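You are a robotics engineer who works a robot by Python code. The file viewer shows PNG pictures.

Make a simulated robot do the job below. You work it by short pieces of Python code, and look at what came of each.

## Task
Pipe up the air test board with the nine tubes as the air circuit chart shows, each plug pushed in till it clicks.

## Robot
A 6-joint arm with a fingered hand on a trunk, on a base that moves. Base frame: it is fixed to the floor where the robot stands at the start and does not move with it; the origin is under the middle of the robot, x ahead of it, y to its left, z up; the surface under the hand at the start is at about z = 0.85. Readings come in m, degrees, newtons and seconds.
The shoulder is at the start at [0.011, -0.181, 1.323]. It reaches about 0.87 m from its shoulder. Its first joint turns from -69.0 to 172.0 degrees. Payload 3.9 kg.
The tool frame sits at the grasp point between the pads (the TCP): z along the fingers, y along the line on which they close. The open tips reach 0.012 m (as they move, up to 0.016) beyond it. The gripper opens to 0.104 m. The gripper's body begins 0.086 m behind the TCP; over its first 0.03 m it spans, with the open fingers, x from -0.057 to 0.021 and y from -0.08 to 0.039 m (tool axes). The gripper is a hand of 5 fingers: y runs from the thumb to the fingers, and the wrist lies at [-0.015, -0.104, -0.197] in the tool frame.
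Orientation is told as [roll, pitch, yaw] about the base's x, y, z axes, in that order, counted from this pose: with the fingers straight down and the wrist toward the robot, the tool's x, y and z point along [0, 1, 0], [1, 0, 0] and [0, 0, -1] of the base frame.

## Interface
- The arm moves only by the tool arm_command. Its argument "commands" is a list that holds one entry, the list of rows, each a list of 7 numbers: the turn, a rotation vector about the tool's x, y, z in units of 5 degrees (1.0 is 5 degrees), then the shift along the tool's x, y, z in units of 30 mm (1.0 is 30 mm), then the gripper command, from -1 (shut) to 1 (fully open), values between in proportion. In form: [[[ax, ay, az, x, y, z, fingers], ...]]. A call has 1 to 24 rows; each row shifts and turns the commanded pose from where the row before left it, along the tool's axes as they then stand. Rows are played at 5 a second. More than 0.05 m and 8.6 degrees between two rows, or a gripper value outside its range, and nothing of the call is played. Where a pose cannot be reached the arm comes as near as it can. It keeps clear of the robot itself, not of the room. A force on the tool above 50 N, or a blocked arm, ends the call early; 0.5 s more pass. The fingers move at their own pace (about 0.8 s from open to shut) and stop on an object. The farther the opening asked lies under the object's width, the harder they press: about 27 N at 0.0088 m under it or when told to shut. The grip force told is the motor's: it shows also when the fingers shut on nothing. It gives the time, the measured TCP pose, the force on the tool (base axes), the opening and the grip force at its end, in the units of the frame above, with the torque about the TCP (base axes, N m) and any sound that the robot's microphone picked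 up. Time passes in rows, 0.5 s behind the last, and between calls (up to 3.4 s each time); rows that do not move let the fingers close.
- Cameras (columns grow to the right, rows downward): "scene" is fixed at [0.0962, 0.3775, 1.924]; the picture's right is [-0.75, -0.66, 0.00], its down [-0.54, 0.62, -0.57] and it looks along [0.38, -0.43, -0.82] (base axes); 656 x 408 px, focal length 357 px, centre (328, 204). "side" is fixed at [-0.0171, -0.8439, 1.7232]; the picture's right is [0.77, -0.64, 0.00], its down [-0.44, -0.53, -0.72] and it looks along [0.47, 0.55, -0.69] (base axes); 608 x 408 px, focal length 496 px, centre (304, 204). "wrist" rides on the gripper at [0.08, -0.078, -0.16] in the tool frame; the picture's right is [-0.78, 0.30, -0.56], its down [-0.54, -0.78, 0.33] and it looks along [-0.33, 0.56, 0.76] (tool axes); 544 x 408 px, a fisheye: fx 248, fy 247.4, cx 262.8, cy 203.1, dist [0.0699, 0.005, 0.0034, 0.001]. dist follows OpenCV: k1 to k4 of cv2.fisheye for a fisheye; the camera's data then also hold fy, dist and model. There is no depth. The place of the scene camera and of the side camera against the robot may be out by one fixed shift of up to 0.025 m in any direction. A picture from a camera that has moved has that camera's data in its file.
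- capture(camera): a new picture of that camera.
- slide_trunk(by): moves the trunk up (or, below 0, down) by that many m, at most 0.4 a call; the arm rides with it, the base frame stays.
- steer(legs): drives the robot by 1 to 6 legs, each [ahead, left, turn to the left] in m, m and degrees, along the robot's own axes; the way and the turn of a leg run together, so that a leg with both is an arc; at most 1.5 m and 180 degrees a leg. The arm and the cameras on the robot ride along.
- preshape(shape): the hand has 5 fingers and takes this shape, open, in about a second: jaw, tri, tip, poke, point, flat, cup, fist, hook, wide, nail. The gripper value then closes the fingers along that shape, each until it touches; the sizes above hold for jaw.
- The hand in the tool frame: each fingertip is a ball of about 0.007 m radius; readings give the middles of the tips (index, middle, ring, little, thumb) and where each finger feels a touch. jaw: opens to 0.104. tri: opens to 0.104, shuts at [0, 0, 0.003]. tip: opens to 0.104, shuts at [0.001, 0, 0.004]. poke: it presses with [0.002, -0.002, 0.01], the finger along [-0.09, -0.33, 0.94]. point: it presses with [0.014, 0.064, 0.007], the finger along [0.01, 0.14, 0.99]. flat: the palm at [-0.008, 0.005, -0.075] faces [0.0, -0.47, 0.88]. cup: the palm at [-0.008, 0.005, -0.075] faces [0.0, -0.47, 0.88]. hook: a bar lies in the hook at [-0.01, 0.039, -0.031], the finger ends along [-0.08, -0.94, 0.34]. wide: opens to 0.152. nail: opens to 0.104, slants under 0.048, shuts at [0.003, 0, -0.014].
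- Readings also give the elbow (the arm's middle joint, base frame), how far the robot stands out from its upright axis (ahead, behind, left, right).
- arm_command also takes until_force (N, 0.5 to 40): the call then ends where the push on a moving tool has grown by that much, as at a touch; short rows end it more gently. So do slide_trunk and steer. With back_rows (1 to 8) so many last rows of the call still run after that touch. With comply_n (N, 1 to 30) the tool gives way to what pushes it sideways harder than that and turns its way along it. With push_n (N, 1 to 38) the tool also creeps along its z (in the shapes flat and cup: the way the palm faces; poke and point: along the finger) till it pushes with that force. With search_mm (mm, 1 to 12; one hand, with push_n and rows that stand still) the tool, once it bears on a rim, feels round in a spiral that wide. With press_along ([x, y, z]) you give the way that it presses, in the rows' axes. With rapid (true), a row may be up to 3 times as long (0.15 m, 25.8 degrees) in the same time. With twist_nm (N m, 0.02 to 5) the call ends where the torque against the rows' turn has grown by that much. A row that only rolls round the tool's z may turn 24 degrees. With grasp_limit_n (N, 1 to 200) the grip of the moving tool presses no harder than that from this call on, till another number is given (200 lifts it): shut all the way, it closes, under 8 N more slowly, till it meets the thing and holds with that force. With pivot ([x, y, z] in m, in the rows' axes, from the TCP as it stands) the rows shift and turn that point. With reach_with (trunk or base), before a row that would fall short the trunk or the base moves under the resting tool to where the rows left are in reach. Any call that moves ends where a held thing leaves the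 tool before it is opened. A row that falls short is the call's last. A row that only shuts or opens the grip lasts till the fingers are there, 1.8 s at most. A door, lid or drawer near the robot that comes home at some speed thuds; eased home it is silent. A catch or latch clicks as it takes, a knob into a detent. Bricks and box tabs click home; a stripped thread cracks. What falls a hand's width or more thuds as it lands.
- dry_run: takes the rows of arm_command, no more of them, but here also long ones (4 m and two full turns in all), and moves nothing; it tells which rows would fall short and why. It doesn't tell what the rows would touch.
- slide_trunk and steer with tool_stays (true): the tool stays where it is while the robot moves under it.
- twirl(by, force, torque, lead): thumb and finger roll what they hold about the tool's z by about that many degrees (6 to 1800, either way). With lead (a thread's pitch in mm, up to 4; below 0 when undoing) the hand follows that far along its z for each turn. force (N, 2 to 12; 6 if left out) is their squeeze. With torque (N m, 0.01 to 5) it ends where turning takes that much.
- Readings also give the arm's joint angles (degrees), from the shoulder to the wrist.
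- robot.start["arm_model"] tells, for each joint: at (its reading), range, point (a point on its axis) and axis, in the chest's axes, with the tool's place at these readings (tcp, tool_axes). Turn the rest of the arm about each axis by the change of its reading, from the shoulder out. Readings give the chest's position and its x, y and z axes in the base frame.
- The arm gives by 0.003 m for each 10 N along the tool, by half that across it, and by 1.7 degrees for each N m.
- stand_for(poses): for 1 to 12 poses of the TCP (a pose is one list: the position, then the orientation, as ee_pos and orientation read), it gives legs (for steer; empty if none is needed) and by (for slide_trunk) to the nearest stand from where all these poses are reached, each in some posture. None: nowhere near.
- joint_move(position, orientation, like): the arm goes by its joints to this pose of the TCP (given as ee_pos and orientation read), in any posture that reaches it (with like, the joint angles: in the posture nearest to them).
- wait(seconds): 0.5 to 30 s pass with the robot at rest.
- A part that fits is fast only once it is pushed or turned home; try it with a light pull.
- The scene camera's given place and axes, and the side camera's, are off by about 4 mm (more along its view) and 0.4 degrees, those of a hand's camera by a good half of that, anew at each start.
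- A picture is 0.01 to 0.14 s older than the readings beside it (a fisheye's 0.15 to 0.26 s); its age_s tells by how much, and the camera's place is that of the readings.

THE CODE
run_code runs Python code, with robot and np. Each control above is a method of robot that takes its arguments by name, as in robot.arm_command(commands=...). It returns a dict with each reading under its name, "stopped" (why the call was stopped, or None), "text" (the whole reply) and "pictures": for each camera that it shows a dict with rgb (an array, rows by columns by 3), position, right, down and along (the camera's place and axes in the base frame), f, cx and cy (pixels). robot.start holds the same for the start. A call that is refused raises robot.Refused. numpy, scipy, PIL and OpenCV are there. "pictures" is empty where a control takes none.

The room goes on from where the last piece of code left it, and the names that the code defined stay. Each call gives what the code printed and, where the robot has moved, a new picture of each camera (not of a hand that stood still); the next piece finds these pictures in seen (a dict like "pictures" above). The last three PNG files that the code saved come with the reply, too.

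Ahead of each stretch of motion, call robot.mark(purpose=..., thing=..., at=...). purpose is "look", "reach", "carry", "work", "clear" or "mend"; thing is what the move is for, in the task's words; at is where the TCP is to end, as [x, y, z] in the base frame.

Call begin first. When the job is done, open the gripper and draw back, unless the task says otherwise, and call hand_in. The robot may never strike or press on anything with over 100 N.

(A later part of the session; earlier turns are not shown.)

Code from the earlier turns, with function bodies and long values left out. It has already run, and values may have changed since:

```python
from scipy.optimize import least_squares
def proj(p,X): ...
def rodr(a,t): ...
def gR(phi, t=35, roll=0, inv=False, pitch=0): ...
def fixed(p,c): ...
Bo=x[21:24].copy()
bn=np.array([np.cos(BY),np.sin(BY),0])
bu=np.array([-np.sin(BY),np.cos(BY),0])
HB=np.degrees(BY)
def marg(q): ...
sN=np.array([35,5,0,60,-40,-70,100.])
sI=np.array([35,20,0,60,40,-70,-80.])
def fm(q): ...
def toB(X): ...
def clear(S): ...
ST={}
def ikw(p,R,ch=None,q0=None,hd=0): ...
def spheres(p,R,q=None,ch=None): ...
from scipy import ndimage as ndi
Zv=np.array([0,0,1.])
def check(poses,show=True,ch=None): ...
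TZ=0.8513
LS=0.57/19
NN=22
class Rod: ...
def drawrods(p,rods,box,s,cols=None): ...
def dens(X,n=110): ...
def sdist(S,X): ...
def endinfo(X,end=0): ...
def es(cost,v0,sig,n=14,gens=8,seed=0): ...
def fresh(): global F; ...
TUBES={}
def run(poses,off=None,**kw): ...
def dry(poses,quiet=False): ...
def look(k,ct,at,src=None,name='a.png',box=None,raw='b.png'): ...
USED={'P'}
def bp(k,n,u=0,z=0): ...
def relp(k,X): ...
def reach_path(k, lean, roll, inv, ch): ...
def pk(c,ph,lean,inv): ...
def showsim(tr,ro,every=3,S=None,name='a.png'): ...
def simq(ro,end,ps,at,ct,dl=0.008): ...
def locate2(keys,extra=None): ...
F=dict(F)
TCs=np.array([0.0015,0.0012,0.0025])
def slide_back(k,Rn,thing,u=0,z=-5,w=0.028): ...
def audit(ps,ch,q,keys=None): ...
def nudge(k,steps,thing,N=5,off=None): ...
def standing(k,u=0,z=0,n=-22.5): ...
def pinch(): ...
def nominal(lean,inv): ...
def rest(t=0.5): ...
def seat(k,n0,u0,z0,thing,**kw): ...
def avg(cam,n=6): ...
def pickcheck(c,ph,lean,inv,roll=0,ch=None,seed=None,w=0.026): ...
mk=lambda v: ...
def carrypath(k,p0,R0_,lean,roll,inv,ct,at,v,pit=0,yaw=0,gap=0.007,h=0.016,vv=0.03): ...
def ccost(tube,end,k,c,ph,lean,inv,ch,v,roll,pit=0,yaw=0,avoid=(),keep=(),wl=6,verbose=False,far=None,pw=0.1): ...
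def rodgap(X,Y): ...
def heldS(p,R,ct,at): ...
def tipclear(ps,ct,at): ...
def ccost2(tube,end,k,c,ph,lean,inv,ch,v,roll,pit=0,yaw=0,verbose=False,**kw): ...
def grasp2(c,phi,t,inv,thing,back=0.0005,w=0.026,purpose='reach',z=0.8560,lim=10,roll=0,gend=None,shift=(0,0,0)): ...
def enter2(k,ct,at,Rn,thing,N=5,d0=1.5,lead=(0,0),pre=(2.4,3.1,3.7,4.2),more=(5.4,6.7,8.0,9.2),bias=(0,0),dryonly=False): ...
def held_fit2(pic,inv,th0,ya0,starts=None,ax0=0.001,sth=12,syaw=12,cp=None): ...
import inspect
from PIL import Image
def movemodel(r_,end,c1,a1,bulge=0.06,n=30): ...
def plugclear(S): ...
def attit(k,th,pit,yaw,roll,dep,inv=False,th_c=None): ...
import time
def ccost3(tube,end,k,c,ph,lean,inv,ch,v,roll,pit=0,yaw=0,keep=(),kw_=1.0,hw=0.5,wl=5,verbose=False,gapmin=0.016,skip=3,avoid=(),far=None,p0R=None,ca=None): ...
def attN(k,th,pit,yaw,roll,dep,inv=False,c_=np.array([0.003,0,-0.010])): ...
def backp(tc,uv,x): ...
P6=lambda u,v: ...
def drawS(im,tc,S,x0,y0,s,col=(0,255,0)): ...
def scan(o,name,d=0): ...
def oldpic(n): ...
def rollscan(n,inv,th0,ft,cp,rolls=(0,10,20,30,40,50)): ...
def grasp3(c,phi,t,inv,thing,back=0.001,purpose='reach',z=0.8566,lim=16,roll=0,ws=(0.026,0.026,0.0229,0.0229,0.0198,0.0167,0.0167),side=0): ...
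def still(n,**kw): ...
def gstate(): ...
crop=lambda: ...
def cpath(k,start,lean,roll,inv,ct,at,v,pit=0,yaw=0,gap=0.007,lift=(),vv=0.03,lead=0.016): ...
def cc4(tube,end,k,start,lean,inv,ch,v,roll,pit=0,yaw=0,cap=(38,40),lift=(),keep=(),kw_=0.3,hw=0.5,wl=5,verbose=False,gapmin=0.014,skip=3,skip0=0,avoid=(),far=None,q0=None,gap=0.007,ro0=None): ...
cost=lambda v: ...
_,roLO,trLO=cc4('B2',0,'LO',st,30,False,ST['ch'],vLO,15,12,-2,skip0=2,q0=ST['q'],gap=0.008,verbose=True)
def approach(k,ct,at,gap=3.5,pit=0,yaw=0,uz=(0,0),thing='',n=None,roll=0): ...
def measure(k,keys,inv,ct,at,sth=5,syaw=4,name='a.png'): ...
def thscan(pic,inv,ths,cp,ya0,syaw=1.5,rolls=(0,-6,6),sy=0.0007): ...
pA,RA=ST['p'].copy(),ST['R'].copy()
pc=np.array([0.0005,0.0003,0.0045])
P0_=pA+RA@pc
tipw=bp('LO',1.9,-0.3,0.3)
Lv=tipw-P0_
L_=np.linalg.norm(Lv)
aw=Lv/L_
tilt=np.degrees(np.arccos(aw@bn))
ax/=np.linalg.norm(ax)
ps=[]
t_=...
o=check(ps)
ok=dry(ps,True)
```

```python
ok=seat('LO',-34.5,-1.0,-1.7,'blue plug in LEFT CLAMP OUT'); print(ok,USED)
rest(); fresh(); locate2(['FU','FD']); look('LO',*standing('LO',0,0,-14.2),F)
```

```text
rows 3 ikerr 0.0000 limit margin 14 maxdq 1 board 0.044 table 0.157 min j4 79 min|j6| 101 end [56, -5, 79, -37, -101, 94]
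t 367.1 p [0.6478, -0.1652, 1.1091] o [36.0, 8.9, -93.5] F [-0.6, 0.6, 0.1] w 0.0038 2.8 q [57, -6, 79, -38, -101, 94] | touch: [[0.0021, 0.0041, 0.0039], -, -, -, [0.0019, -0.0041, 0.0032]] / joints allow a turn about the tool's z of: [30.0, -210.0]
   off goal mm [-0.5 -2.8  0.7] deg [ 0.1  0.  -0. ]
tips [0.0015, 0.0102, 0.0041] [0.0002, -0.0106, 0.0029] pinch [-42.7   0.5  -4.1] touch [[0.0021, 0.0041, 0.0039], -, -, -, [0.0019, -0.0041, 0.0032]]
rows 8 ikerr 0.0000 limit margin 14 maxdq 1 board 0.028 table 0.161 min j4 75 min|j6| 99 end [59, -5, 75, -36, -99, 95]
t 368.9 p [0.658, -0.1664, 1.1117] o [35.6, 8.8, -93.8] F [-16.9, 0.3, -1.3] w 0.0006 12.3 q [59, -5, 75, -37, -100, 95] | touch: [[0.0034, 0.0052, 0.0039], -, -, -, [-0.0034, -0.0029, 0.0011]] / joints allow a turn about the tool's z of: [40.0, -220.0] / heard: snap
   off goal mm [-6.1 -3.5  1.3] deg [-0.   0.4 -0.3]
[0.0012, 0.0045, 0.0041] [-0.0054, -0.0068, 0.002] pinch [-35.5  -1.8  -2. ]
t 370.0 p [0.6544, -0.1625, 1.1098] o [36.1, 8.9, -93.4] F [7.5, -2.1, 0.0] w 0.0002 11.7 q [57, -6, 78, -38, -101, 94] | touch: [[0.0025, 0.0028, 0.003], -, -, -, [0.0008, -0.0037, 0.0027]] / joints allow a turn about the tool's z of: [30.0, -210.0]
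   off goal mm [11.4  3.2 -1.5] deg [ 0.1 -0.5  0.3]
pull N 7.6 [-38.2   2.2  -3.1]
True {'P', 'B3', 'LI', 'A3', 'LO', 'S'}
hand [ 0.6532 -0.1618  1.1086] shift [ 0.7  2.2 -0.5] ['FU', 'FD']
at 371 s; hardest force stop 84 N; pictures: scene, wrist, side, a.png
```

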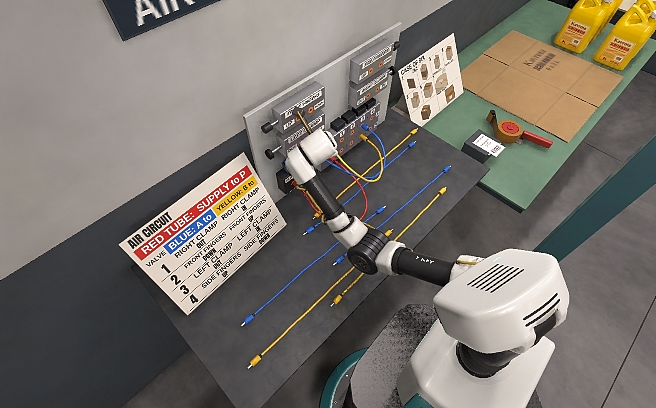

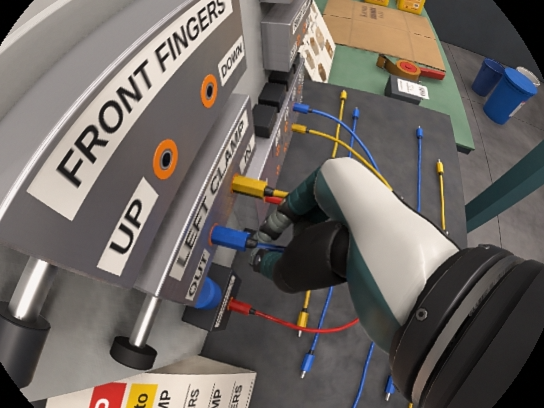

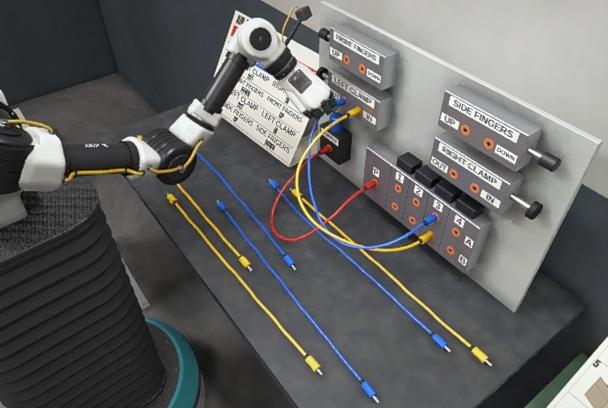

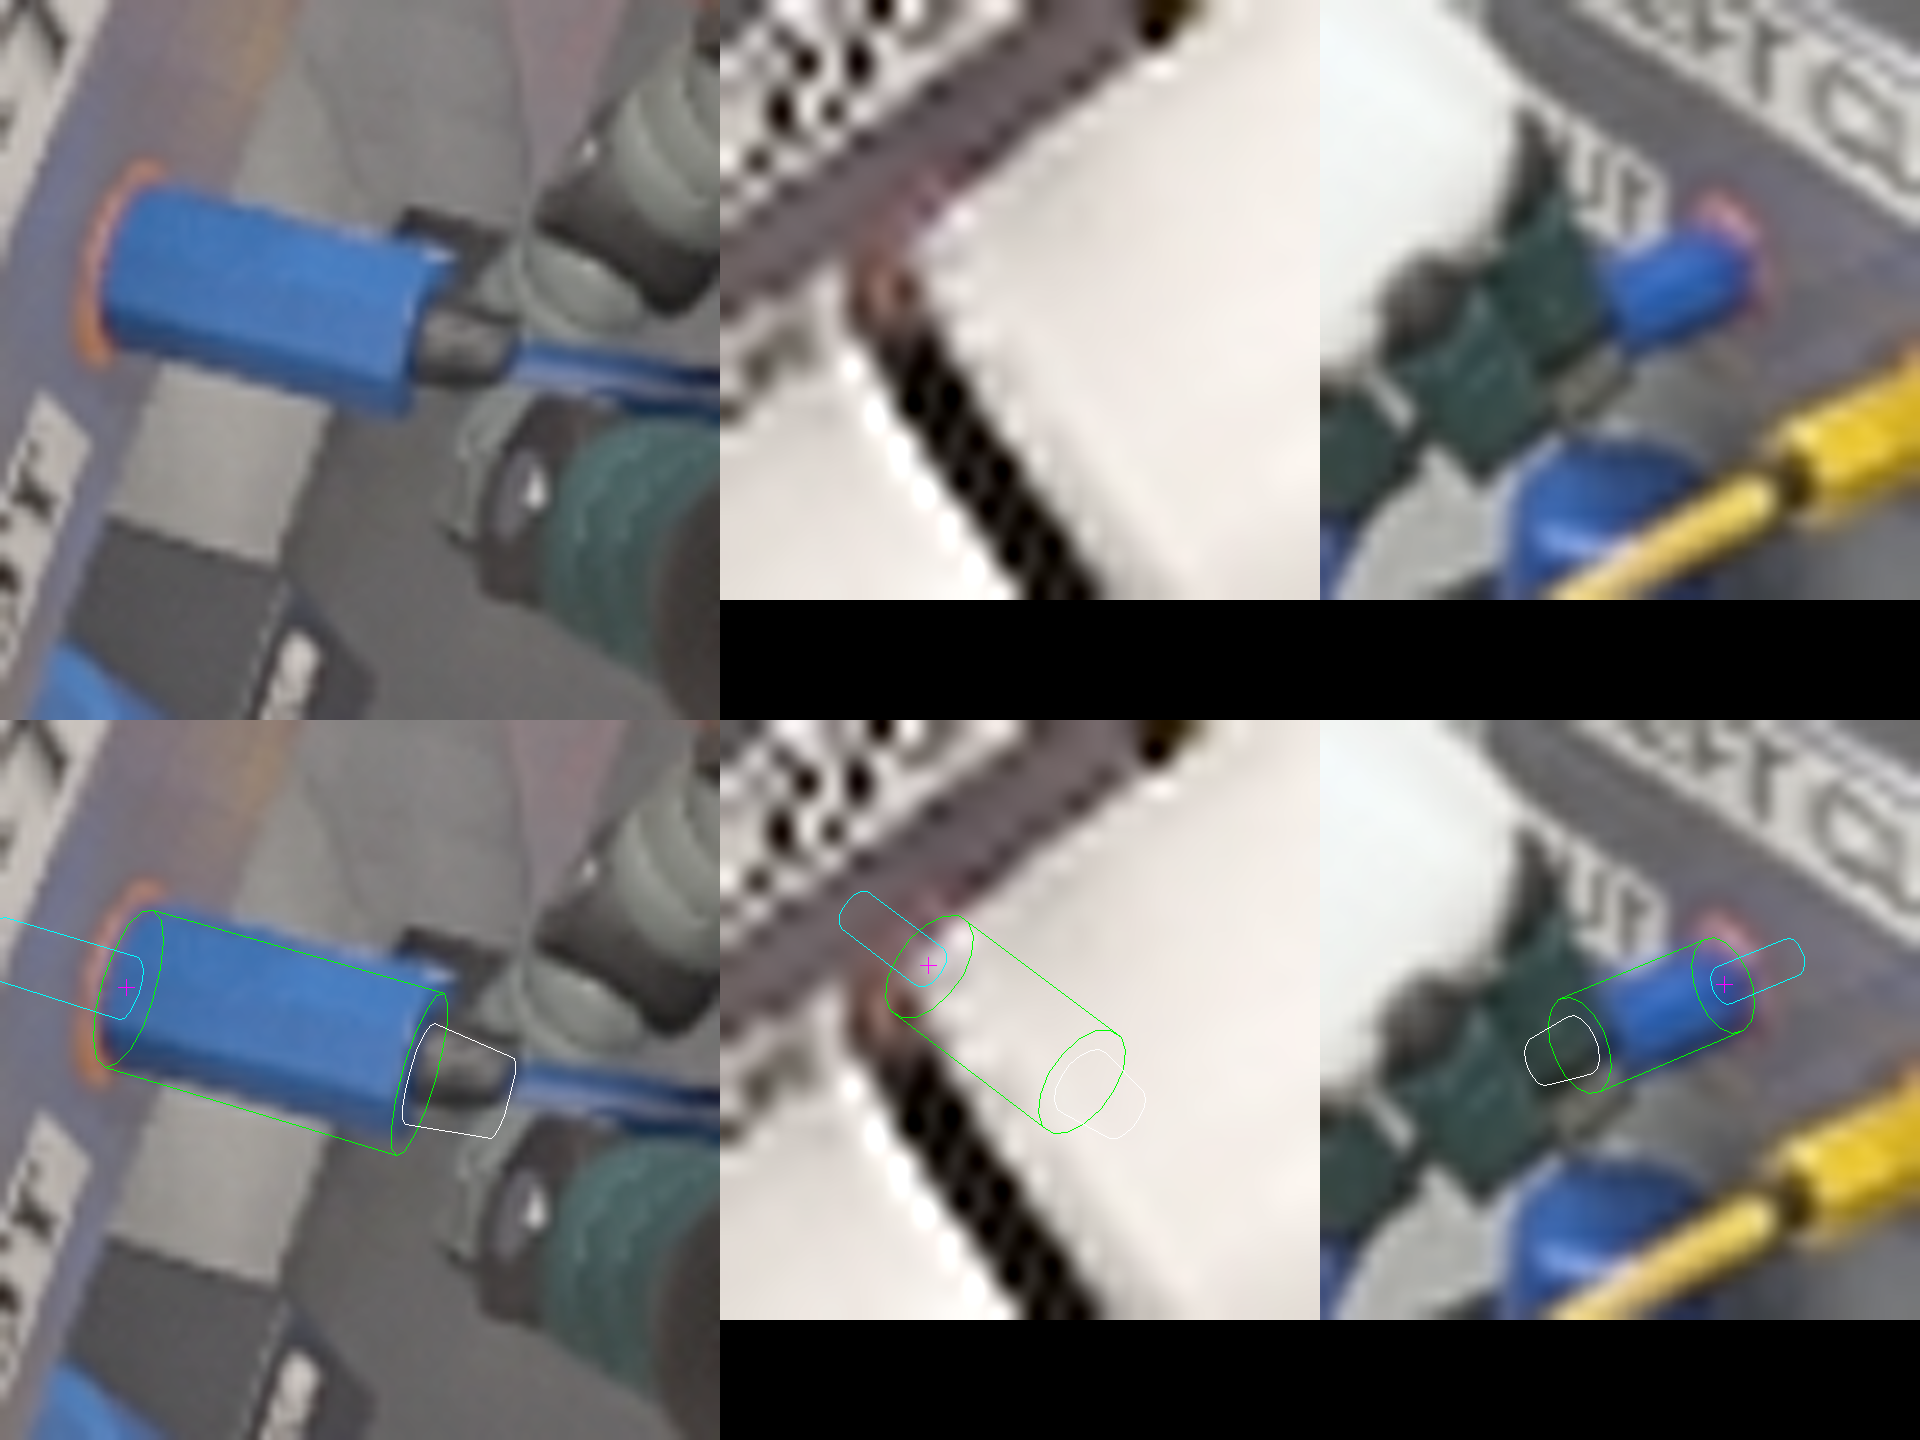

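```python
TUBES['B2']=movemodel(roLO,0,bp('LO',-13.9),bn,0,8)
sc_,sd_=fixed(F['scene'],'scene'),fixed(F['side'],'side')
def colmap(im,col):
    im=im.astype(float); r_,g_,b_=im[...,0],im[...,1],im[...,2]
    return np.clip({'R':(r_-np.maximum(g_,b_)-25)/60,'Y':(np.minimum(r_,g_*1.1)-b_-20)/70,'B':(b_-r_-18)/55}[col],0,1)
def snake(name,cams,pull=0.35,its=3,nfree=(2,-2)):
    ro=TUBES[name]; X0=ro.X.copy(); i0,i1=nfree; idx=np.arange(NN)[i0:i1 if i1 else None]; K=7; Bm=np.array([np.exp(-0.5*((idx-c)/((len(idx))/K*0.8))**2) for c in np.linspace(idx[0],idx[-1],K)]).T
    env=np.minimum(1,np.minimum((idx-idx[0]+1)/3. if i0 else 1,(idx[-1]-idx+1)/3. if i1 else 1)); Bm=Bm*np.reshape(env,(-1,1))
    def X(v): Y=X0.copy(); Y[idx]+=Bm@v.reshape(K,3)*0.001; return Y
    v=np.zeros(K*3)
    for cap in (14,7,3):
        D=[]
        for p in cams:
            m=colmap(p['rgb'],name[0])>0.5; D.append(ndi.gaussian_filter(ndi.distance_transform_edt(~m)-ndi.distance_transform_edt(m)+1.5,0.7))
        def res(v):
            Y=X(v); Yd=dens(Y)[::3]; o=[]
            for p,d in zip(cams,D):
                u=proj(p,Yd); e=np.maximum(0,ndi.map_coordinates(d,[u[:,1]-0.5,u[:,0]-0.5],order=1,mode='nearest')); o.append(cap*np.tanh(e/cap)*0.6)
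            return np.r_[np.concatenate(o),v*pull/6,(np.linalg.norm(np.diff(Y,axis=0),axis=1)-LS)*1000*1.0,np.diff(Y-X0,2,axis=0).ravel()*1000*0.35]
        v=least_squares(res,v,diff_step=None,x_scale=3.0,max_nfev=25).x
    print(name,'max shift %.0f mm'%(np.linalg.norm(X(v)-X0,axis=1).max()*1000)); return X(v)
XS={k:snake(k,[sc_,sd_]) for k in ('R','Y2','B2')}
a=drawrods(sd_,[XS[k] for k in XS],(230,90,470,300),4); b=drawrods(sc_,[XS[k] for k in XS],(230,100,470,310),4)
Image.fromarray(np.hstack([a,b])).save('a.png')
for k in XS: print(k,XS[k][::2].round(3).tolist())
```

```text
R max shift 16 mm
Y2 max shift 36 mm
B2 max shift 22 mm
R [[0.712, -0.121, 0.951], [0.653, -0.117, 0.948], [0.6, -0.111, 0.92], [0.549, -0.113, 0.889], [0.5, -0.136, 0.862], [0.467, -0.184, 0.853], [0.47, -0.241, 0.868], [0.506, -0.278, 0.897], [0.556, -0.289, 0.927], [0.612, -0.288, 0.949], [0.671, -0.289, 0.954]]
Y2 [[0.707, -0.216, 1.11], [0.646, -0.212, 1.111], [0.588, -0.21, 1.097], [0.536, -0.216, 1.067], [0.496, -0.238, 1.029], [0.48, -0.279, 0.989], [0.488, -0.33, 0.96], [0.513, -0.383, 0.943], [0.551, -0.428, 0.934], [0.602, -0.459, 0.932], [0.66, -0.469, 0.93]]
B2 [[0.71, -0.166, 1.11], [0.65, -0.164, 1.11], [0.596, -0.177, 1.088], [0.556, -0.204, 1.052], [0.527, -0.241, 1.013], [0.505, -0.285, 0.979], [0.496, -0.34, 0.954], [0.51, -0.396, 0.948], [0.549, -0.44, 0.96], [0.601, -0.463, 0.978], [0.66, -0.469, 0.985]]
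at 371 s; pictures: a.png
```

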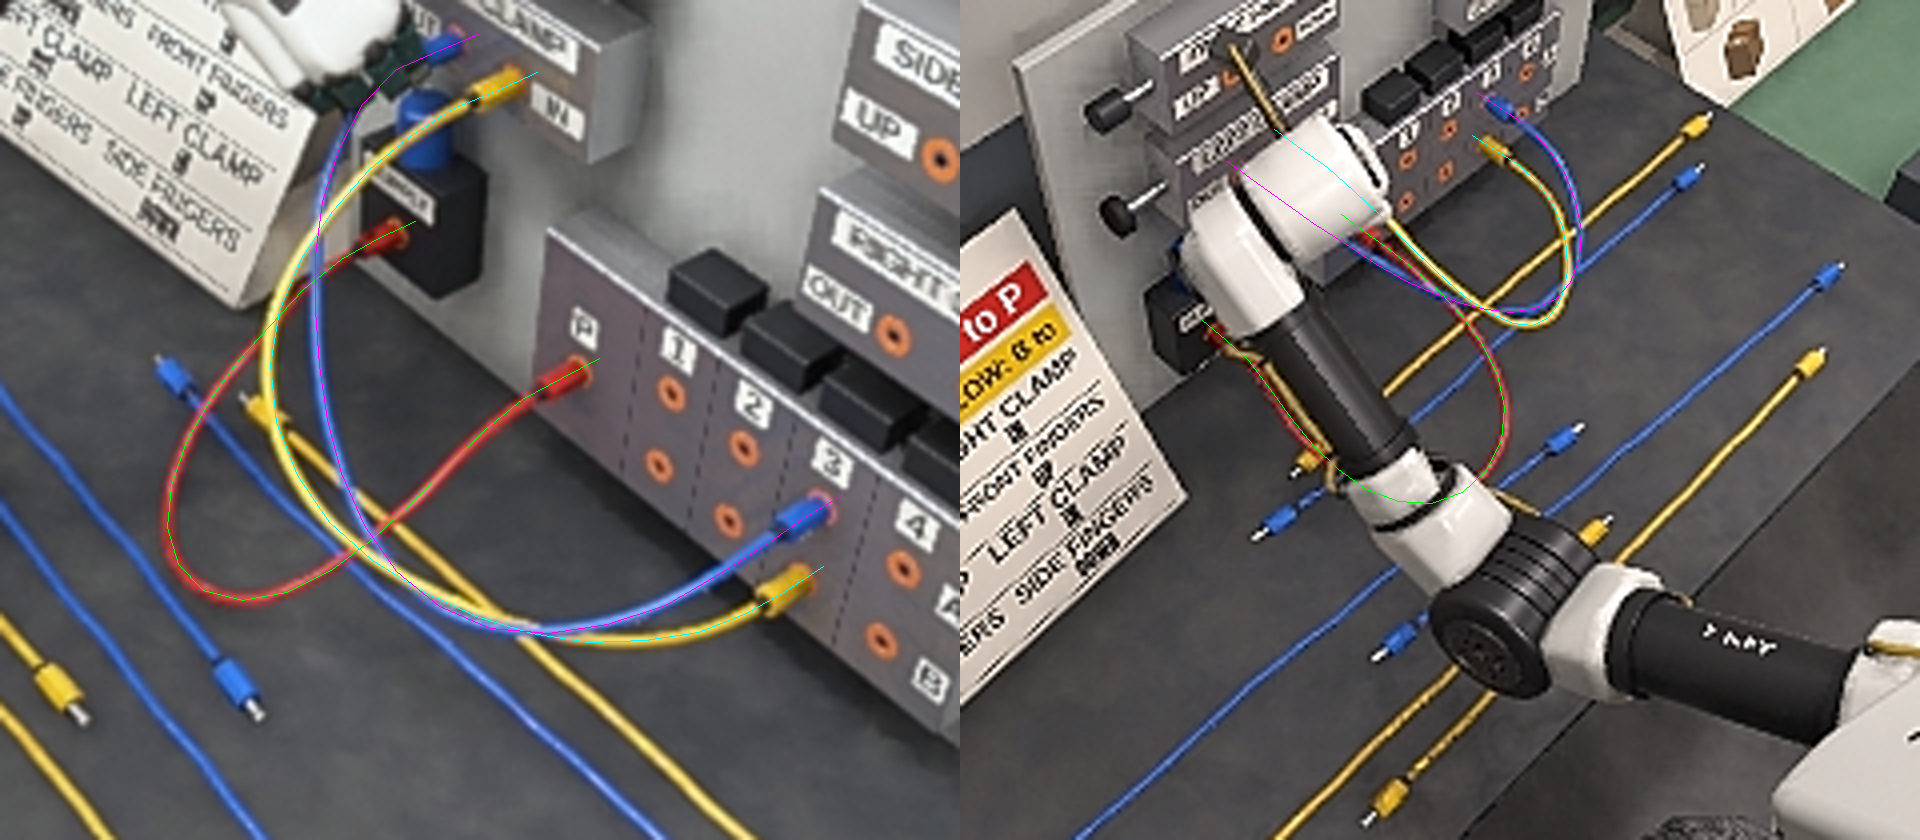

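```python
for k in XS: TUBES[k].X[:]=XS[k]
for k in ('Y3','B3','Y4','B4','Y1','B1'): print(k,endinfo(TUBES[k].X,0).round(3),endinfo(TUBES[k].X,1).round(3))
def portinfo(k,lean,roll,inv,ch,dep=5,pit=0,yaw=0,seed=None):
    p,R_=attit(k,lean,pit,yaw,roll,dep,inv)
    if seed is None: _,_,seed,_=reach_path(k,lean,roll,inv,ch)
    q,e=ikw(p,R_,ch,seed); S=spheres(p,R_,q,ch); tb={k_:int(sdist(S,t.X)*1000) for k_,t in TUBES.items() if len(t.fix)>=2 and sdist(S,t.X)<0.02}
    return '%4d:%s'%(roll,' -- ' if e>0.002 else 'b%d p%d %s q%s m%d'%(clear(S)[0]*1000,plugclear(S)*1000,tb,fm(q),marg(q)))
for chy in (0.117,0.06,0.0):
    ch=ST['ch'].copy(); ch[1]=chy; print('chest y',chy)
    pickcheck((0.355,-0.223),-94,45,True,ch=ch); pickcheck((0.433,-0.283),-94,45,True,ch=ch)
    for roll in (0,-20,-35,-50): print('  B2',portinfo('B2',45,roll,True,ch))
```

```text
Y3 [ 0.392  0.347  0.858 86.329] [  0.355  -0.222   0.858 -93.671]
B3 [ 0.491  0.284  0.858 85.237] [  0.444  -0.284   0.858 -94.763]
Y4 [ 0.335  0.065  0.858 87.514] [  0.31   -0.505   0.858 -92.486]
B4 [ 0.415 -0.04   0.858 83.796] [  0.354  -0.607   0.858 -96.204]
Y1 [ 0.595 -0.128  0.858 86.688] [  0.562  -0.697   0.858 -93.312]
B1 [ 0.567 -0.057  0.858 86.162] [  0.529  -0.625   0.858 -93.838]
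chest y 0.117
(0.355,-0.223) hd -94 lean 45 roll 0 err 0.000 [-10, -7, 122, -45, -67, -15] board 228 table 1 plugs 266 {'Y4': 11}
(0.433,-0.283) hd -94 lean 45 roll 0 err 0.000 [2, 8, 109, -33, -71, -9] board 194 table 1 plugs 177 {'R': 1, 'B3': 5}
  B2    0: -- 
  B2  -20:b15 p25 {'B2': 17} q[66, 34, 29, 52, -75, -141] m27
  B2  -35:b15 p34 {} q[54, 31, 51, 39, -75, -133] m38
  B2  -50:b15 p28 {} q[48, 27, 59, 23, -73, -133] m39
chest y 0.06
(0.355,-0.223) hd -94 lean 45 roll 0 err 0.004 [-11, -23, 120, -57, -59, -18] board 228 table 9 plugs 266 {'Y4': 11}
(0.433,-0.283) hd -94 lean 45 roll 0 err 0.000 [3, -5, 109, -44, -69, -13] board 194 table 0 plugs 177 {'R': 1, 'B3': 5}
  B2    0:b15 p18 {'B2': -6} q[67, 35, 25, 69, -80, -137] m23
  B2  -20:b15 p25 {'B2': 17} q[50, 32, 58, 53, -79, -124] m36
  B2  -35:b15 p34 {} q[46, 27, 66, 36, -79, -124] m36
  B2  -50:b15 p28 {} q[44, 22, 69, 18, -77, -127] m37
chest y 0.0
(0.355,-0.223) hd -94 lean 45 roll 0 err 0.130 [-13, -23, 117, -73, -48, -18] board 228 table 9 plugs 266 {'Y4': 11}
(0.433,-0.283) hd -94 lean 45 roll 0 err 0.000 [3, -17, 107, -56, -64, -14] board 194 table 9 plugs 177 {'R': 1, 'B3': 5}
  B2    0:b15 p18 {'B2': -6} q[47, 34, 59, 72, -78, -117] m37
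  B2  -20:b15 p25 {'B2': 17} q[44, 28, 71, 49, -80, -115] m34
  B2  -35:b15 p34 {} q[43, 22, 75, 30, -82, -118] m33
  B2  -50:b15 p28 {} q[42, 15, 76, 11, -81, -123] m34
at 371 s; pictures: none, as the robot has not moved
```

```python
OBS={}
def setobs(skip):
    OBS.clear()
    for k_,t in TUBES.items():
        if k_!=skip and len(t.fix)>=2:
            Y=dens(t.X,106)[5:-5]; T=np.gradient(Y,axis=0); OBS[k_]=(Y,T/np.linalg.norm(T,axis=1)[:,None])
SI=np.repeat(np.arange(2,NN-3),4); SA=np.tile([0.125,0.375,0.625,0.875],NN-5)
def rstep(s,its=8,visc=0.3):
    X0=s.X.copy(); X=s.X; ks=3e3; kc=1e3; kt=20.; con=[]; mem=getattr(s,'mem',[]); new=[]
    if OBS:
        Q=X[SI]*(1-SA)[:,None]+X[SI+1]*SA[:,None]; t1=(X[SI+1]-X[SI])/LS
        for k_,(Y,T) in OBS.items():
            D=((Q[:,None]-Y[None])**2).sum(2); j=D.argmin(1); d=np.sqrt(D[np.arange(len(Q)),j]); dp=np.r_[9,d,9]
            for m in np.where((d<0.04)&(d<=dp[:-2])&(d<dp[2:]))[0]:
                v=Q[m]-Y[j[m]]; n=np.cross(t1[m],T[j[m]]); nn=np.linalg.norm(n)
                if nn<0.3: n=v-T[j[m]]*(v@T[j[m]]); nn=np.linalg.norm(n)+1e-9
                n=n/nn; old=[o for o in mem if o[0]==k_ and abs(o[1]-j[m])<12 and abs(o[2]-m)<10 and o[4]<0.012]
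                if abs(n@v)<0.6*d[m] and d[m]>0.008: continue
                if old and abs(old[0][3]@n)>0.5: n=n*np.sign(old[0][3]@n)
                else: n=n*np.sign(n@v)
                con.append((SI[m],SA[m],n,n@Y[j[m]]+0.006)); new.append([k_,j[m],m,n,n@v])
    for it in range(its):
        g=(s.K@X.ravel()).reshape(-1,3); H=s.K.copy(); g[:,2]+=s.w
        E=np.diff(X,axis=0); l=np.linalg.norm(E,axis=1); t=E/l[:,None]; f=ks*(l-LS); g[1:]+=f[:,None]*t; g[:-1]-=f[:,None]*t
        TT=t[:,:,None]*t[:,None,:]; Bk=ks*TT+(np.maximum(f,0)/l)[:,None,None]*(np.eye(3)-TT)
        H4=H.reshape(NN,3,NN,3); ii=np.arange(NN-1)
        H4[ii,:,ii,:]+=Bk; H4[ii+1,:,ii+1,:]+=Bk; H4[ii,:,ii+1,:]-=Bk; H4[ii+1,:,ii,:]-=Bk
        for i,al,n,d0 in con:
            gp=n@(X[i]*(1-al)+X[i+1]*al)-d0
            if gp<0:
                w2=(1-al,al); N2=kt*np.outer(n,n)
                for a_ in (0,1):
                    g[i+a_]+=kt*gp*w2[a_]*n
                    for b_ in (0,1): H4[i+a_,:,i+b_,:]+=w2[a_]*w2[b_]*N2
        dg=np.full((NN,3),visc); g+=visc*(X-X0)
        on=((X-Bo)@bn>-0.42)&(X[:,1]>-0.735)&(X[:,1]<0.45)&(X0[:,2]>TZ-0.02)
        pen=np.where(on,TZ+s.r-X[:,2],-1); c=pen>-1e-6; Nf=kc*np.maximum(pen,0); g[:,2]-=Nf; dg[c,2]+=kc
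        s.N=0.5*s.N+0.5*np.minimum(Nf,0.6)
        dx=(X-X0)[:,:2]; wf=s.mu*s.N/np.maximum(np.linalg.norm(dx,axis=1),2e-4); g[:,:2]+=wf[:,None]*dx; dg[:,:2]+=wf[:,None]
        B=toB(X); lim=np.where((B[:,2]>0.9)&(B[:,1]<0.28)&(B[:,1]>-0.24),-0.003,0.04); pw=np.where(np.abs(B[:,1])<0.34,B[:,0]-lim,-1); pw[list(s.fix)]=-1
        g[:,0]+=50*np.maximum(pw,0); dg[pw>0,0]+=50
        for i,q in s.fix.items(): g[i]+=1e5*(X[i]-q); dg[i]+=1e5
        H[np.diag_indices(3*NN)]+=dg.ravel()
        d=-np.linalg.solve(H,g.ravel()).reshape(-1,3); m=np.abs(d).max(); X=X+d*min(1,0.006/max(m,1e-9))
    s.X=X; s.cf=[]
    for (i,al,n,d0),o in zip(con,new):
        gp=n@(X[i]*(1-al)+X[i+1]*al)-d0; o[4]=gp+0.006
        if gp<0: s.cf.append((o[0],int(i),(-kt*gp*n)))
    s.mem=new
    s.up=max(getattr(s,'up',0),sum(max(0,-f[2]) for _,_,f in s.cf)); s.hard=max(getattr(s,'hard',0),sum(np.linalg.norm(f) for _,_,f in s.cf))
Rod.step=rstep
def twists(tr,ps,end,X0,R0_):
    def ang(X,R):
        Y=X if end==1 else X[::-1]; T=np.diff(Y,axis=0); T/=np.linalg.norm(T,axis=1)[:,None]; u=Zv-T[0]*(Zv@T[0])
        for a_,b_ in zip(T[:-1],T[1:]): u=u-(a_+b_)*(u@b_)/(1+a_@b_)
        return np.arctan2(np.cross(u,R[:,1])@T[-1],u@R[:,1])
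    A=np.unwrap([ang(X0,R0_)]+[ang(X,p[1]) for X,p in zip(tr,ps)]); return np.degrees(A[1:]-A[0])
def cc5(tube,end,k,start,lean,inv,ch,v,roll,pit=0,yaw=0,cap=(26,42),lift=(0.003,0.009,0.016),hw=0.6,wl=5,verbose=False,skip=3,skip0=0,far=None,q0=None,gap=0.007,ro0=None,tw=1.0,vv=0.03,chs=None):
    ct_,at_=nominal(lean,inv); ps=cpath(k,start,lean,roll,inv,ct_,at_,v,pit,yaw,gap,lift,vv); tc=tipclear(ps,ct_,at_); nl=len(lift)
    qs=ikw(start[0],start[1],ch,(sI if inv else sN) if q0 is None else q0)[0]; q=qs; pen=((np.maximum(0,0.016-tc[nl:-3])/0.005)**2).sum(); hp=0; hd=[]; pd=[]
    fx=[k_ for k_ in TUBES if k_!=tube and len(TUBES[k_].fix)>=2]; SS=[]
    for n_,(p,R,g) in enumerate(ps[nl:]):
        q1,e=ikw(p,R,ch,q); S=spheres(p,R,q1,ch); b,t=clear(S); SS.append(S)
        if e>0.003: return 80+e*100
        lim2=-3-9*np.clip((q1[0]-10)/20,0,1); big=S[S[:,3]>0.035]; ta=(big[:,2]-big[:,3]).min()-TZ
        pen+=0.5*((max(0,0.014-b)/0.004)**2+(max(0,0.012-t)/0.004)**2+(max(0,0.03-ta)/0.008)**2+(max(0,0.007-plugclear(S))/0.004)**2+(max(0,36-q1[3])/6)**2+(max(0,10-marg(q1))/4)**2+(max(0,min(lim2+4,qs[1])-q1[1])/3)**2+(max(0,np.abs(q1-q).max()-15)/5)**2*(n_>0))
        dd=[sdist(S,TUBES[k_].X) for k_ in fx]; hd.append(min(dd)); H_=heldS(p,R,ct_,at_); d2=min(sdist(H_,TUBES[k_].X) for k_ in fx); pd.append(d2)
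        if skip0<=n_<len(ps)-nl-skip+1: hp+=hw*sum((max(0,0.010-d)/0.01)**2 for d in dd)
        hp+=(max(0,0.022-d2)/0.006)**2
        q=q1
    r0=(TUBES[tube] if ro0 is None else ro0); r0.up=0; r0.hard=0; setobs(tube)
    ro,tr,Ms=simq(r0,end,ps,at_,ct_,dl=0.012); L=np.hypot(Ms[:,0]/cap[0],Ms[:,1]/cap[1]); second=len(r0.fix)>=2 and ((NN-1 if end==0 else 0) in r0.fix)
    TW=twists(tr,ps,end,r0.X,start[1]) if second else np.zeros(len(ps))
    P_=np.array([start[0]]+[p for p,_,_ in ps]); ln=np.linalg.norm(np.diff(P_,axis=0),axis=1).sum()
    hk=(ro.up/0.05)**2+(max(0,ro.hard-0.3)/0.1)**2
    cst=10*(np.maximum(0,L-0.65)**2).sum()+6*max(0,abs(Ms[-1,0])/cap[0]-0.35)**2+wl*ln+0.05*len(ps)+pen+hk+hp+(far(ro) if far else 0)+tw*0.15*(np.maximum(0,np.abs(TW)-35)**2).sum()/900
    if verbose:
        print('cost %.2f len %.2f pen %.2f hook %.2f (up %.3f hard %.2f) hand %.2f'%(cst,ln,pen,hk,ro.up,ro.hard,hp)); print(' pivot',Ms[:,0].round().astype(int).tolist(),'\n other',Ms[:,1].round().astype(int).tolist(),'far end',endinfo(ro.X,1-end).round(3))
        if second: print(' twist',TW.round().astype(int).tolist())
        print(' hand-tube',(np.array(hd)*1000).round().astype(int).tolist(),'\n plug-tube',(np.array(pd)*1000).round().astype(int).tolist(),'\n tip',(tc*1000).round().astype(int).tolist(),'\n own tube',[int(sdist(S,X[4:] if end==0 else X[:-4])*1000) for S,X in zip(SS,tr[nl:])],[(a_,b_,c_.round(2).tolist()) for a_,b_,c_ in ro.cf])
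        q=audit(ps,ch,qs,keys=[t for t in TUBES if t!=tube]); showsim(tr,ro,every=2,S=spheres(*ps[-1][:2],q,ch))
        return ps,ro,tr
    return cst
ch_=ST['ch'].copy(); stY=pk(np.array([0.355,-0.222]),-93.7,45,True)
v0=[0.40,-0.36,0.93,-70,-15,10, 0.50,-0.45,1.02,-35,-38,5, 0.60,-0.42,0.975,-10,-40,-5]
t_=time.time(); out_=cc5('Y3',1,'B2',stY,45,True,ch_,v0,-40,verbose=True); print(time.time()-t_)
```

```text
cost 61.45 len 0.48 pen 28.78 hook 19.53 (up 0.000 hard 0.74) hand 0.97
 pivot [8, 11, 13, 14, 14, 14, 14, 15, 15, 14, 14, 14, 14, 14, 13, 12, 11, 6, -8, -17, -16] 
 other [0, 0, 0, -2, -4, -7, -10, -14, -17, -21, -25, -29, -33, -36, -38, -40, -41, -32, -12, 0, 4] far end [ 0.379  0.007  0.858 97.637]
Traceback (most recent call last):
  File "code269", line 86, in <module>
    t_=time.time(); out_=cc5('Y3',1,'B2',stY,45,True,ch_,v0,-40,verbose=True); print(time.time()-t_)
                         ~~~^^^^^^^^^^^^^^^^^^^^^^^^^^^^^^^^^^^^^^^^^^^^^^^^^
  File "code269", line 80, in cc5
    print(' hand-tube',(np.array(hd)*1000).round().astype(int).tolist(),'\n plug-tube',(np.array(pd)*1000).round().astype(int).tolist(),'\n tip',(tc*1000).round().astype(int).tolist(),'\n own tube',[int(sdist(S,X[4:] if end==0 else X[:-4])*1000) for S,X in zip(SS,tr[nl:])],[(a_,b_,c_.round(2).tolist()) for a_,b_,c_ in ro.cf])
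                                                                                                                                                                                                           ~~~~~^^^^^^^^^^^^^^^^^^^^^^^^^^^^^^^
  File "code30", line 3, in sdist
    def sdist(S,X): return (np.linalg.norm(S[:,None,:3]-dens(X)[None],axis=2)-S[:,3:4]-0.003).min()
                                                        ~~~~^^^
  File "code30", line 2, in dens
    def dens(X,n=110): return np.array([np.interp(np.linspace(0,NN-1,n),np.arange(NN),X[:,j]) for j in range(3)]).T
                                        ~~~~~~~~~^^^^^^^^^^^^^^^^^^^^^^^^^^^^^^^^^^^^^^^^^^^^
ValueError: fp and xp are not of the same length.
at 371 s; pictures: none, as the robot has not moved
```

```python
def dens(X,n=110): m=len(X); return np.array([np.interp(np.linspace(0,m-1,n),np.arange(m),X[:,j]) for j in range(3)]).T
exec(inspect.getsource(rstep).replace('kt=20.','kt=4.5')); Rod.step=rstep
def farY(ro):
    e=endinfo(ro.X,0); return (max(0,e[0]-0.43)/0.02)**2+(max(0,0.34-e[0])/0.02)**2+(max(0,-0.04-e[1])/0.03)**2+(max(0,e[3]-105)/10)**2
cost=lambda v: cc5('Y3',1,'B2',stY,45,True,ch_,v,-40,far=farY)
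v0=[0.40,-0.40,0.92,-85,-10,10, 0.49,-0.50,1.01,-55,-40,5, 0.60,-0.43,0.975,-20,-42,-5]
t_=time.time(); best=es(cost,v0,[0.02,0.025,0.015,8,8,6]*3,n=12,gens=9); print(best[0],best[1].round(3).tolist(),time.time()-t_)
out_=cc5('Y3',1,'B2',stY,45,True,ch_,best[1],-40,far=farY,verbose=True)
```

```text
22.671761141121276 [0.408, -0.407, 0.873, -68.536, 2.29, -1.446, 0.469, -0.438, 0.99, -48.399, -46.774, 15.824, 0.621, -0.382, 0.979, -21.33, -47.672, -2.695] 31.03139066696167
cost 22.67 len 0.51 pen 17.56 hook 0.77 (up 0.000 hard 0.39) hand 0.09
 pivot [8, 11, 13, 14, 14, 14, 14, 14, 14, 14, 13, 11, 9, 7, 6, 6, 7, 9, 9, 7, 1, -3, 1] 
 other [0, 0, 0, -1, -3, -5, -7, -9, -12, -15, -17, -20, -22, -25, -27, -30, -32, -30, -26, -24, -22, -21, -25] far end [  0.38    0.032   0.858 101.682]
 hand-tube [69, 64, 63, 58, 50, 43, 37, 30, 24, 20, 13, 7, 14, 28, 34, 31, 36, 37, 36, 33] 
 plug-tube [95, 93, 95, 102, 109, 97, 86, 75, 66, 57, 47, 33, 21, 22, 36, 52, 60, 49, 43, 43] 
 tip [251, 253, 257, 252, 245, 258, 265, 248, 227, 207, 191, 181, 170, 152, 128, 100, 75, 58, 49, 29, 23, 15, 5] 
 own tube [53, 52, 52, 51, 51, 50, 49, 48, 47, 45, 44, 43, 42, 42, 43, 44, 43, 40, 38, 39] [('Y2', 16, [-0.12, -0.13, 0.07])]
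rows 23 err 0.0000 margin 16 maxdq 17 board 0.027 table -0.001 plugs 0.041 j2 -7 j4 60 end [48, 31, 60, 36, -76, -131] {'Y2': (8, 14), 'B2': (7, 14), 'B4': (13, 0), 'Y4': (14, 0)}
at 371 s; pictures: a.png
```

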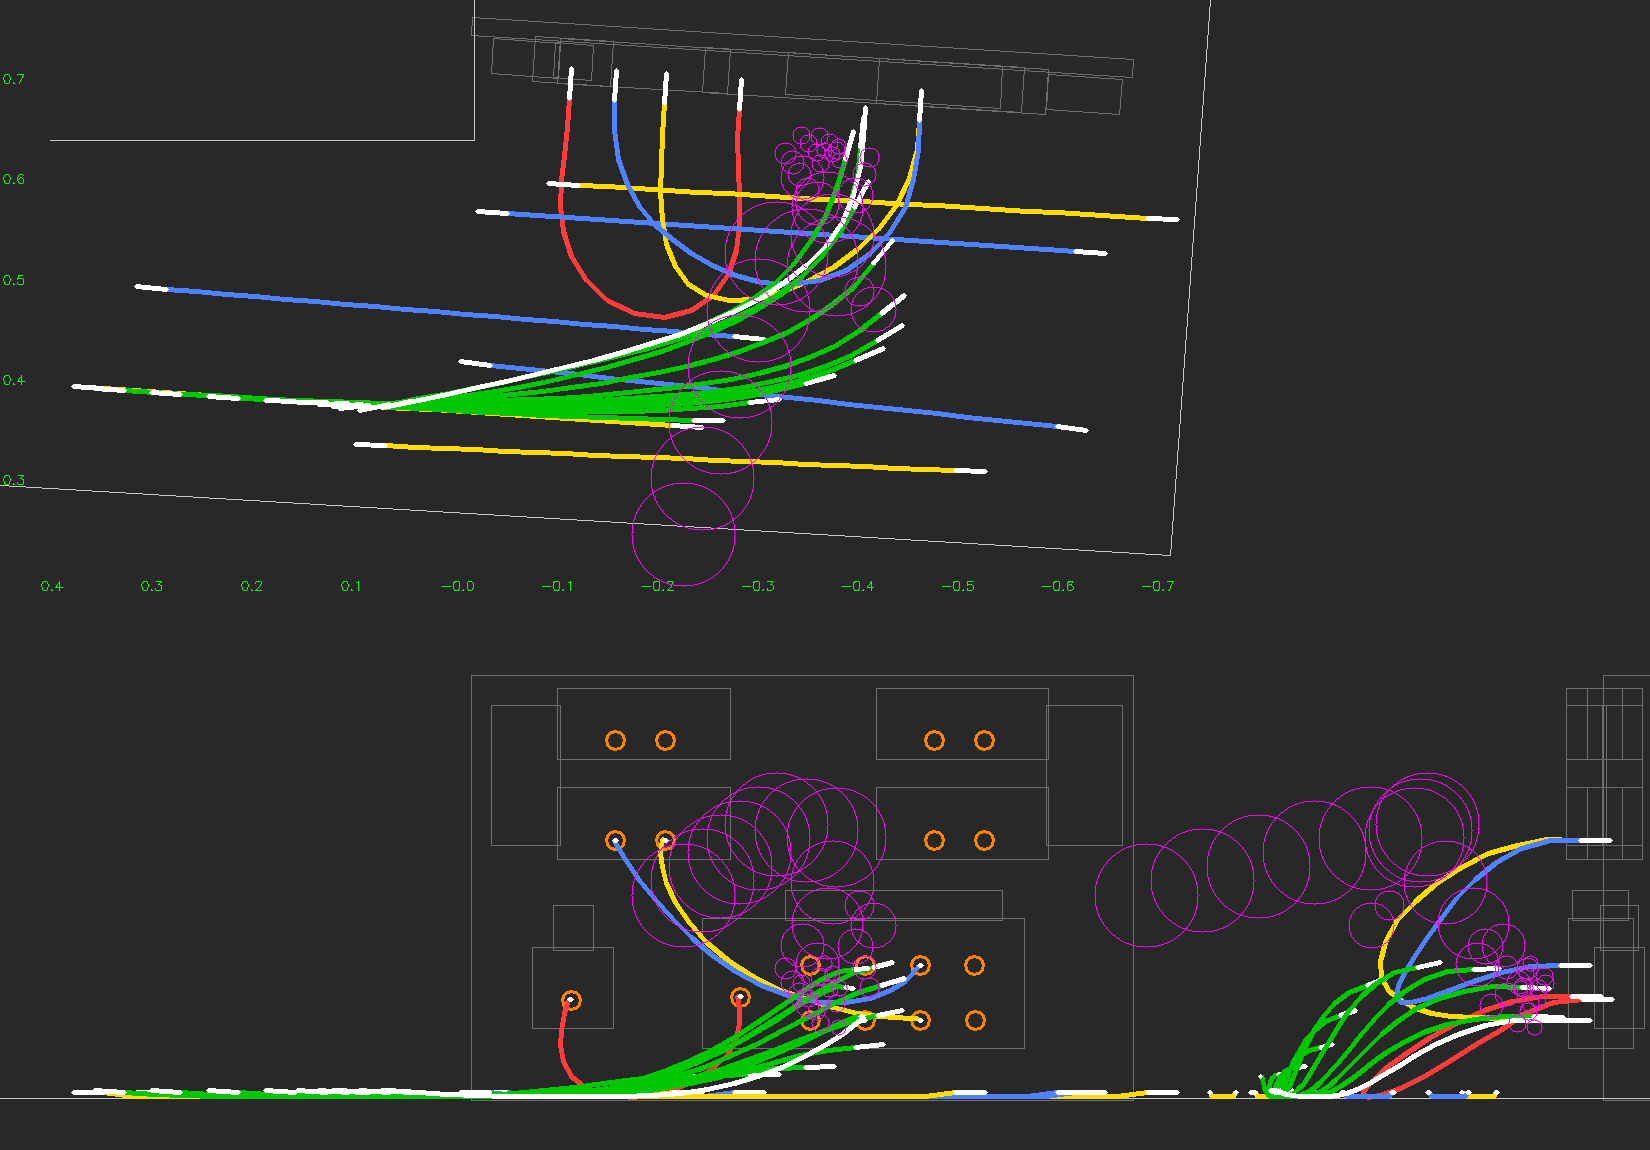

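```python
def tabd(S):
    n=(S[:,:3]-Bo)@bn; return np.sqrt(np.maximum(0,-0.425-n)**2+np.maximum(0,-0.745-S[:,1])**2+np.maximum(0,S[:,2]-TZ)**2)-S[:,3]-np.where((n>-0.425)&(S[:,1]>-0.745),np.maximum(0,TZ-S[:,2]),0)
_clear0=clear
def clear(S): return _clear0(S)[0],tabd(S).min()
exec(inspect.getsource(cc5).replace("ta=(big[:,2]-big[:,3]).min()-TZ","ta=tabd(big).min()").replace("def cc5","def cc6"))
print(Bo,(Bo-bn*0.425).round(3),[(Bo-bn*0.425+bu*u_).round(3).tolist() for u_ in (0.6,0.3,0,-0.35)])
S=pickcheck((0.355,-0.222),-94,45,True); print(S[-7:].round(3),tabd(S[-7:]).round(3))
def farY(ro):
    e=endinfo(ro.X,0); return (max(0,abs(e[0]-0.375)-0.006)/0.01)**2+(max(0,e[3]-100)/8)**2
cost=lambda v: cc6('Y3',1,'B2',stY,45,True,ch_,v,-40,far=farY)
v0=[0.385,-0.40,0.90,-85,-10,5, 0.46,-0.50,1.0,-55,-42,12, 0.61,-0.42,0.985,-20,-42,-2]
t_=time.time(); best=es(cost,v0,[0.02,0.025,0.012,8,8,6]*3,n=12,gens=10); print(best[0],best[1].round(3).tolist(),time.time()-t_)
out_=cc6('Y3',1,'B2',stY,45,True,ch_,best[1],-40,far=farY,verbose=True)
```

```text
[ 0.6812 -0.3598  0.93  ] [ 0.257 -0.333  0.93 ] [[0.296, 0.266, 0.93], [0.276, -0.033, 0.93], [0.257, -0.333, 0.93], [0.235, -0.682, 0.93]]
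(0.355,-0.222) hd -94 lean 45 roll 0 err 0.000 [-10, -7, 122, -45, -67, -15] board 228 table 9 plugs 266 {'Y4': 11}
[[-0.02  -0.019  0.905  0.052]
 [ 0.04  -0.023  0.919  0.052]
 [ 0.099 -0.026  0.933  0.052]
 [ 0.158 -0.03   0.947  0.052]
 [ 0.217 -0.033  0.961  0.052]
 [ 0.276 -0.037  0.975  0.052]
 [ 0.268 -0.061  0.993  0.052]] [0.249 0.194 0.144 0.1   0.073 0.072 0.09 ]
4.558593038711855 [0.416, -0.421, 0.917, -73.709, -20.091, 3.349, 0.466, -0.502, 0.971, -47.785, -40.292, 14.79, 0.609, -0.387, 1.01, -10.071, -48.991, 20.434] 40.30665898323059
cost 4.56 len 0.56 pen 0.00 hook 0.54 (up 0.000 hard 0.37) hand 0.02
 pivot [8, 11, 13, 14, 14, 15, 15, 15, 15, 14, 13, 11, 9, 6, 4, 3, 4, 5, 5, 2, 0, -2, -3, 2] 
 other [0, 0, 0, -1, -3, -4, -7, -9, -11, -14, -16, -19, -22, -25, -27, -28, -27, -25, -25, -22, -20, -20, -19, -23] far end [ 0.377  0.026  0.858 98.792]
 hand-tube [69, 64, 57, 44, 35, 30, 30, 31, 32, 33, 31, 23, 9, 10, 27, 43, 47, 47, 38, 35, 33] 
 plug-tube [95, 93, 95, 102, 100, 92, 87, 85, 84, 84, 77, 63, 41, 24, 21, 34, 49, 53, 46, 42, 43] 
 tip [251, 253, 257, 253, 249, 254, 262, 251, 232, 216, 201, 188, 176, 157, 133, 105, 80, 61, 51, 47, 31, 24, 15, 5] 
 own tube [53, 53, 53, 52, 52, 51, 50, 49, 47, 45, 43, 42, 41, 41, 42, 42, 41, 40, 39, 39, 40] [('Y2', 16, [-0.11, -0.12, 0.08])]
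rows 24 err 0.0000 margin 16 maxdq 10 board 0.027 table 0.012 plugs 0.041 j2 -7 j4 60 end [48, 31, 60, 36, -76, -131] {'B2': (9, 15), 'B4': (13, 0), 'Y4': (14, 0)}
at 371 s; pictures: a.png
```

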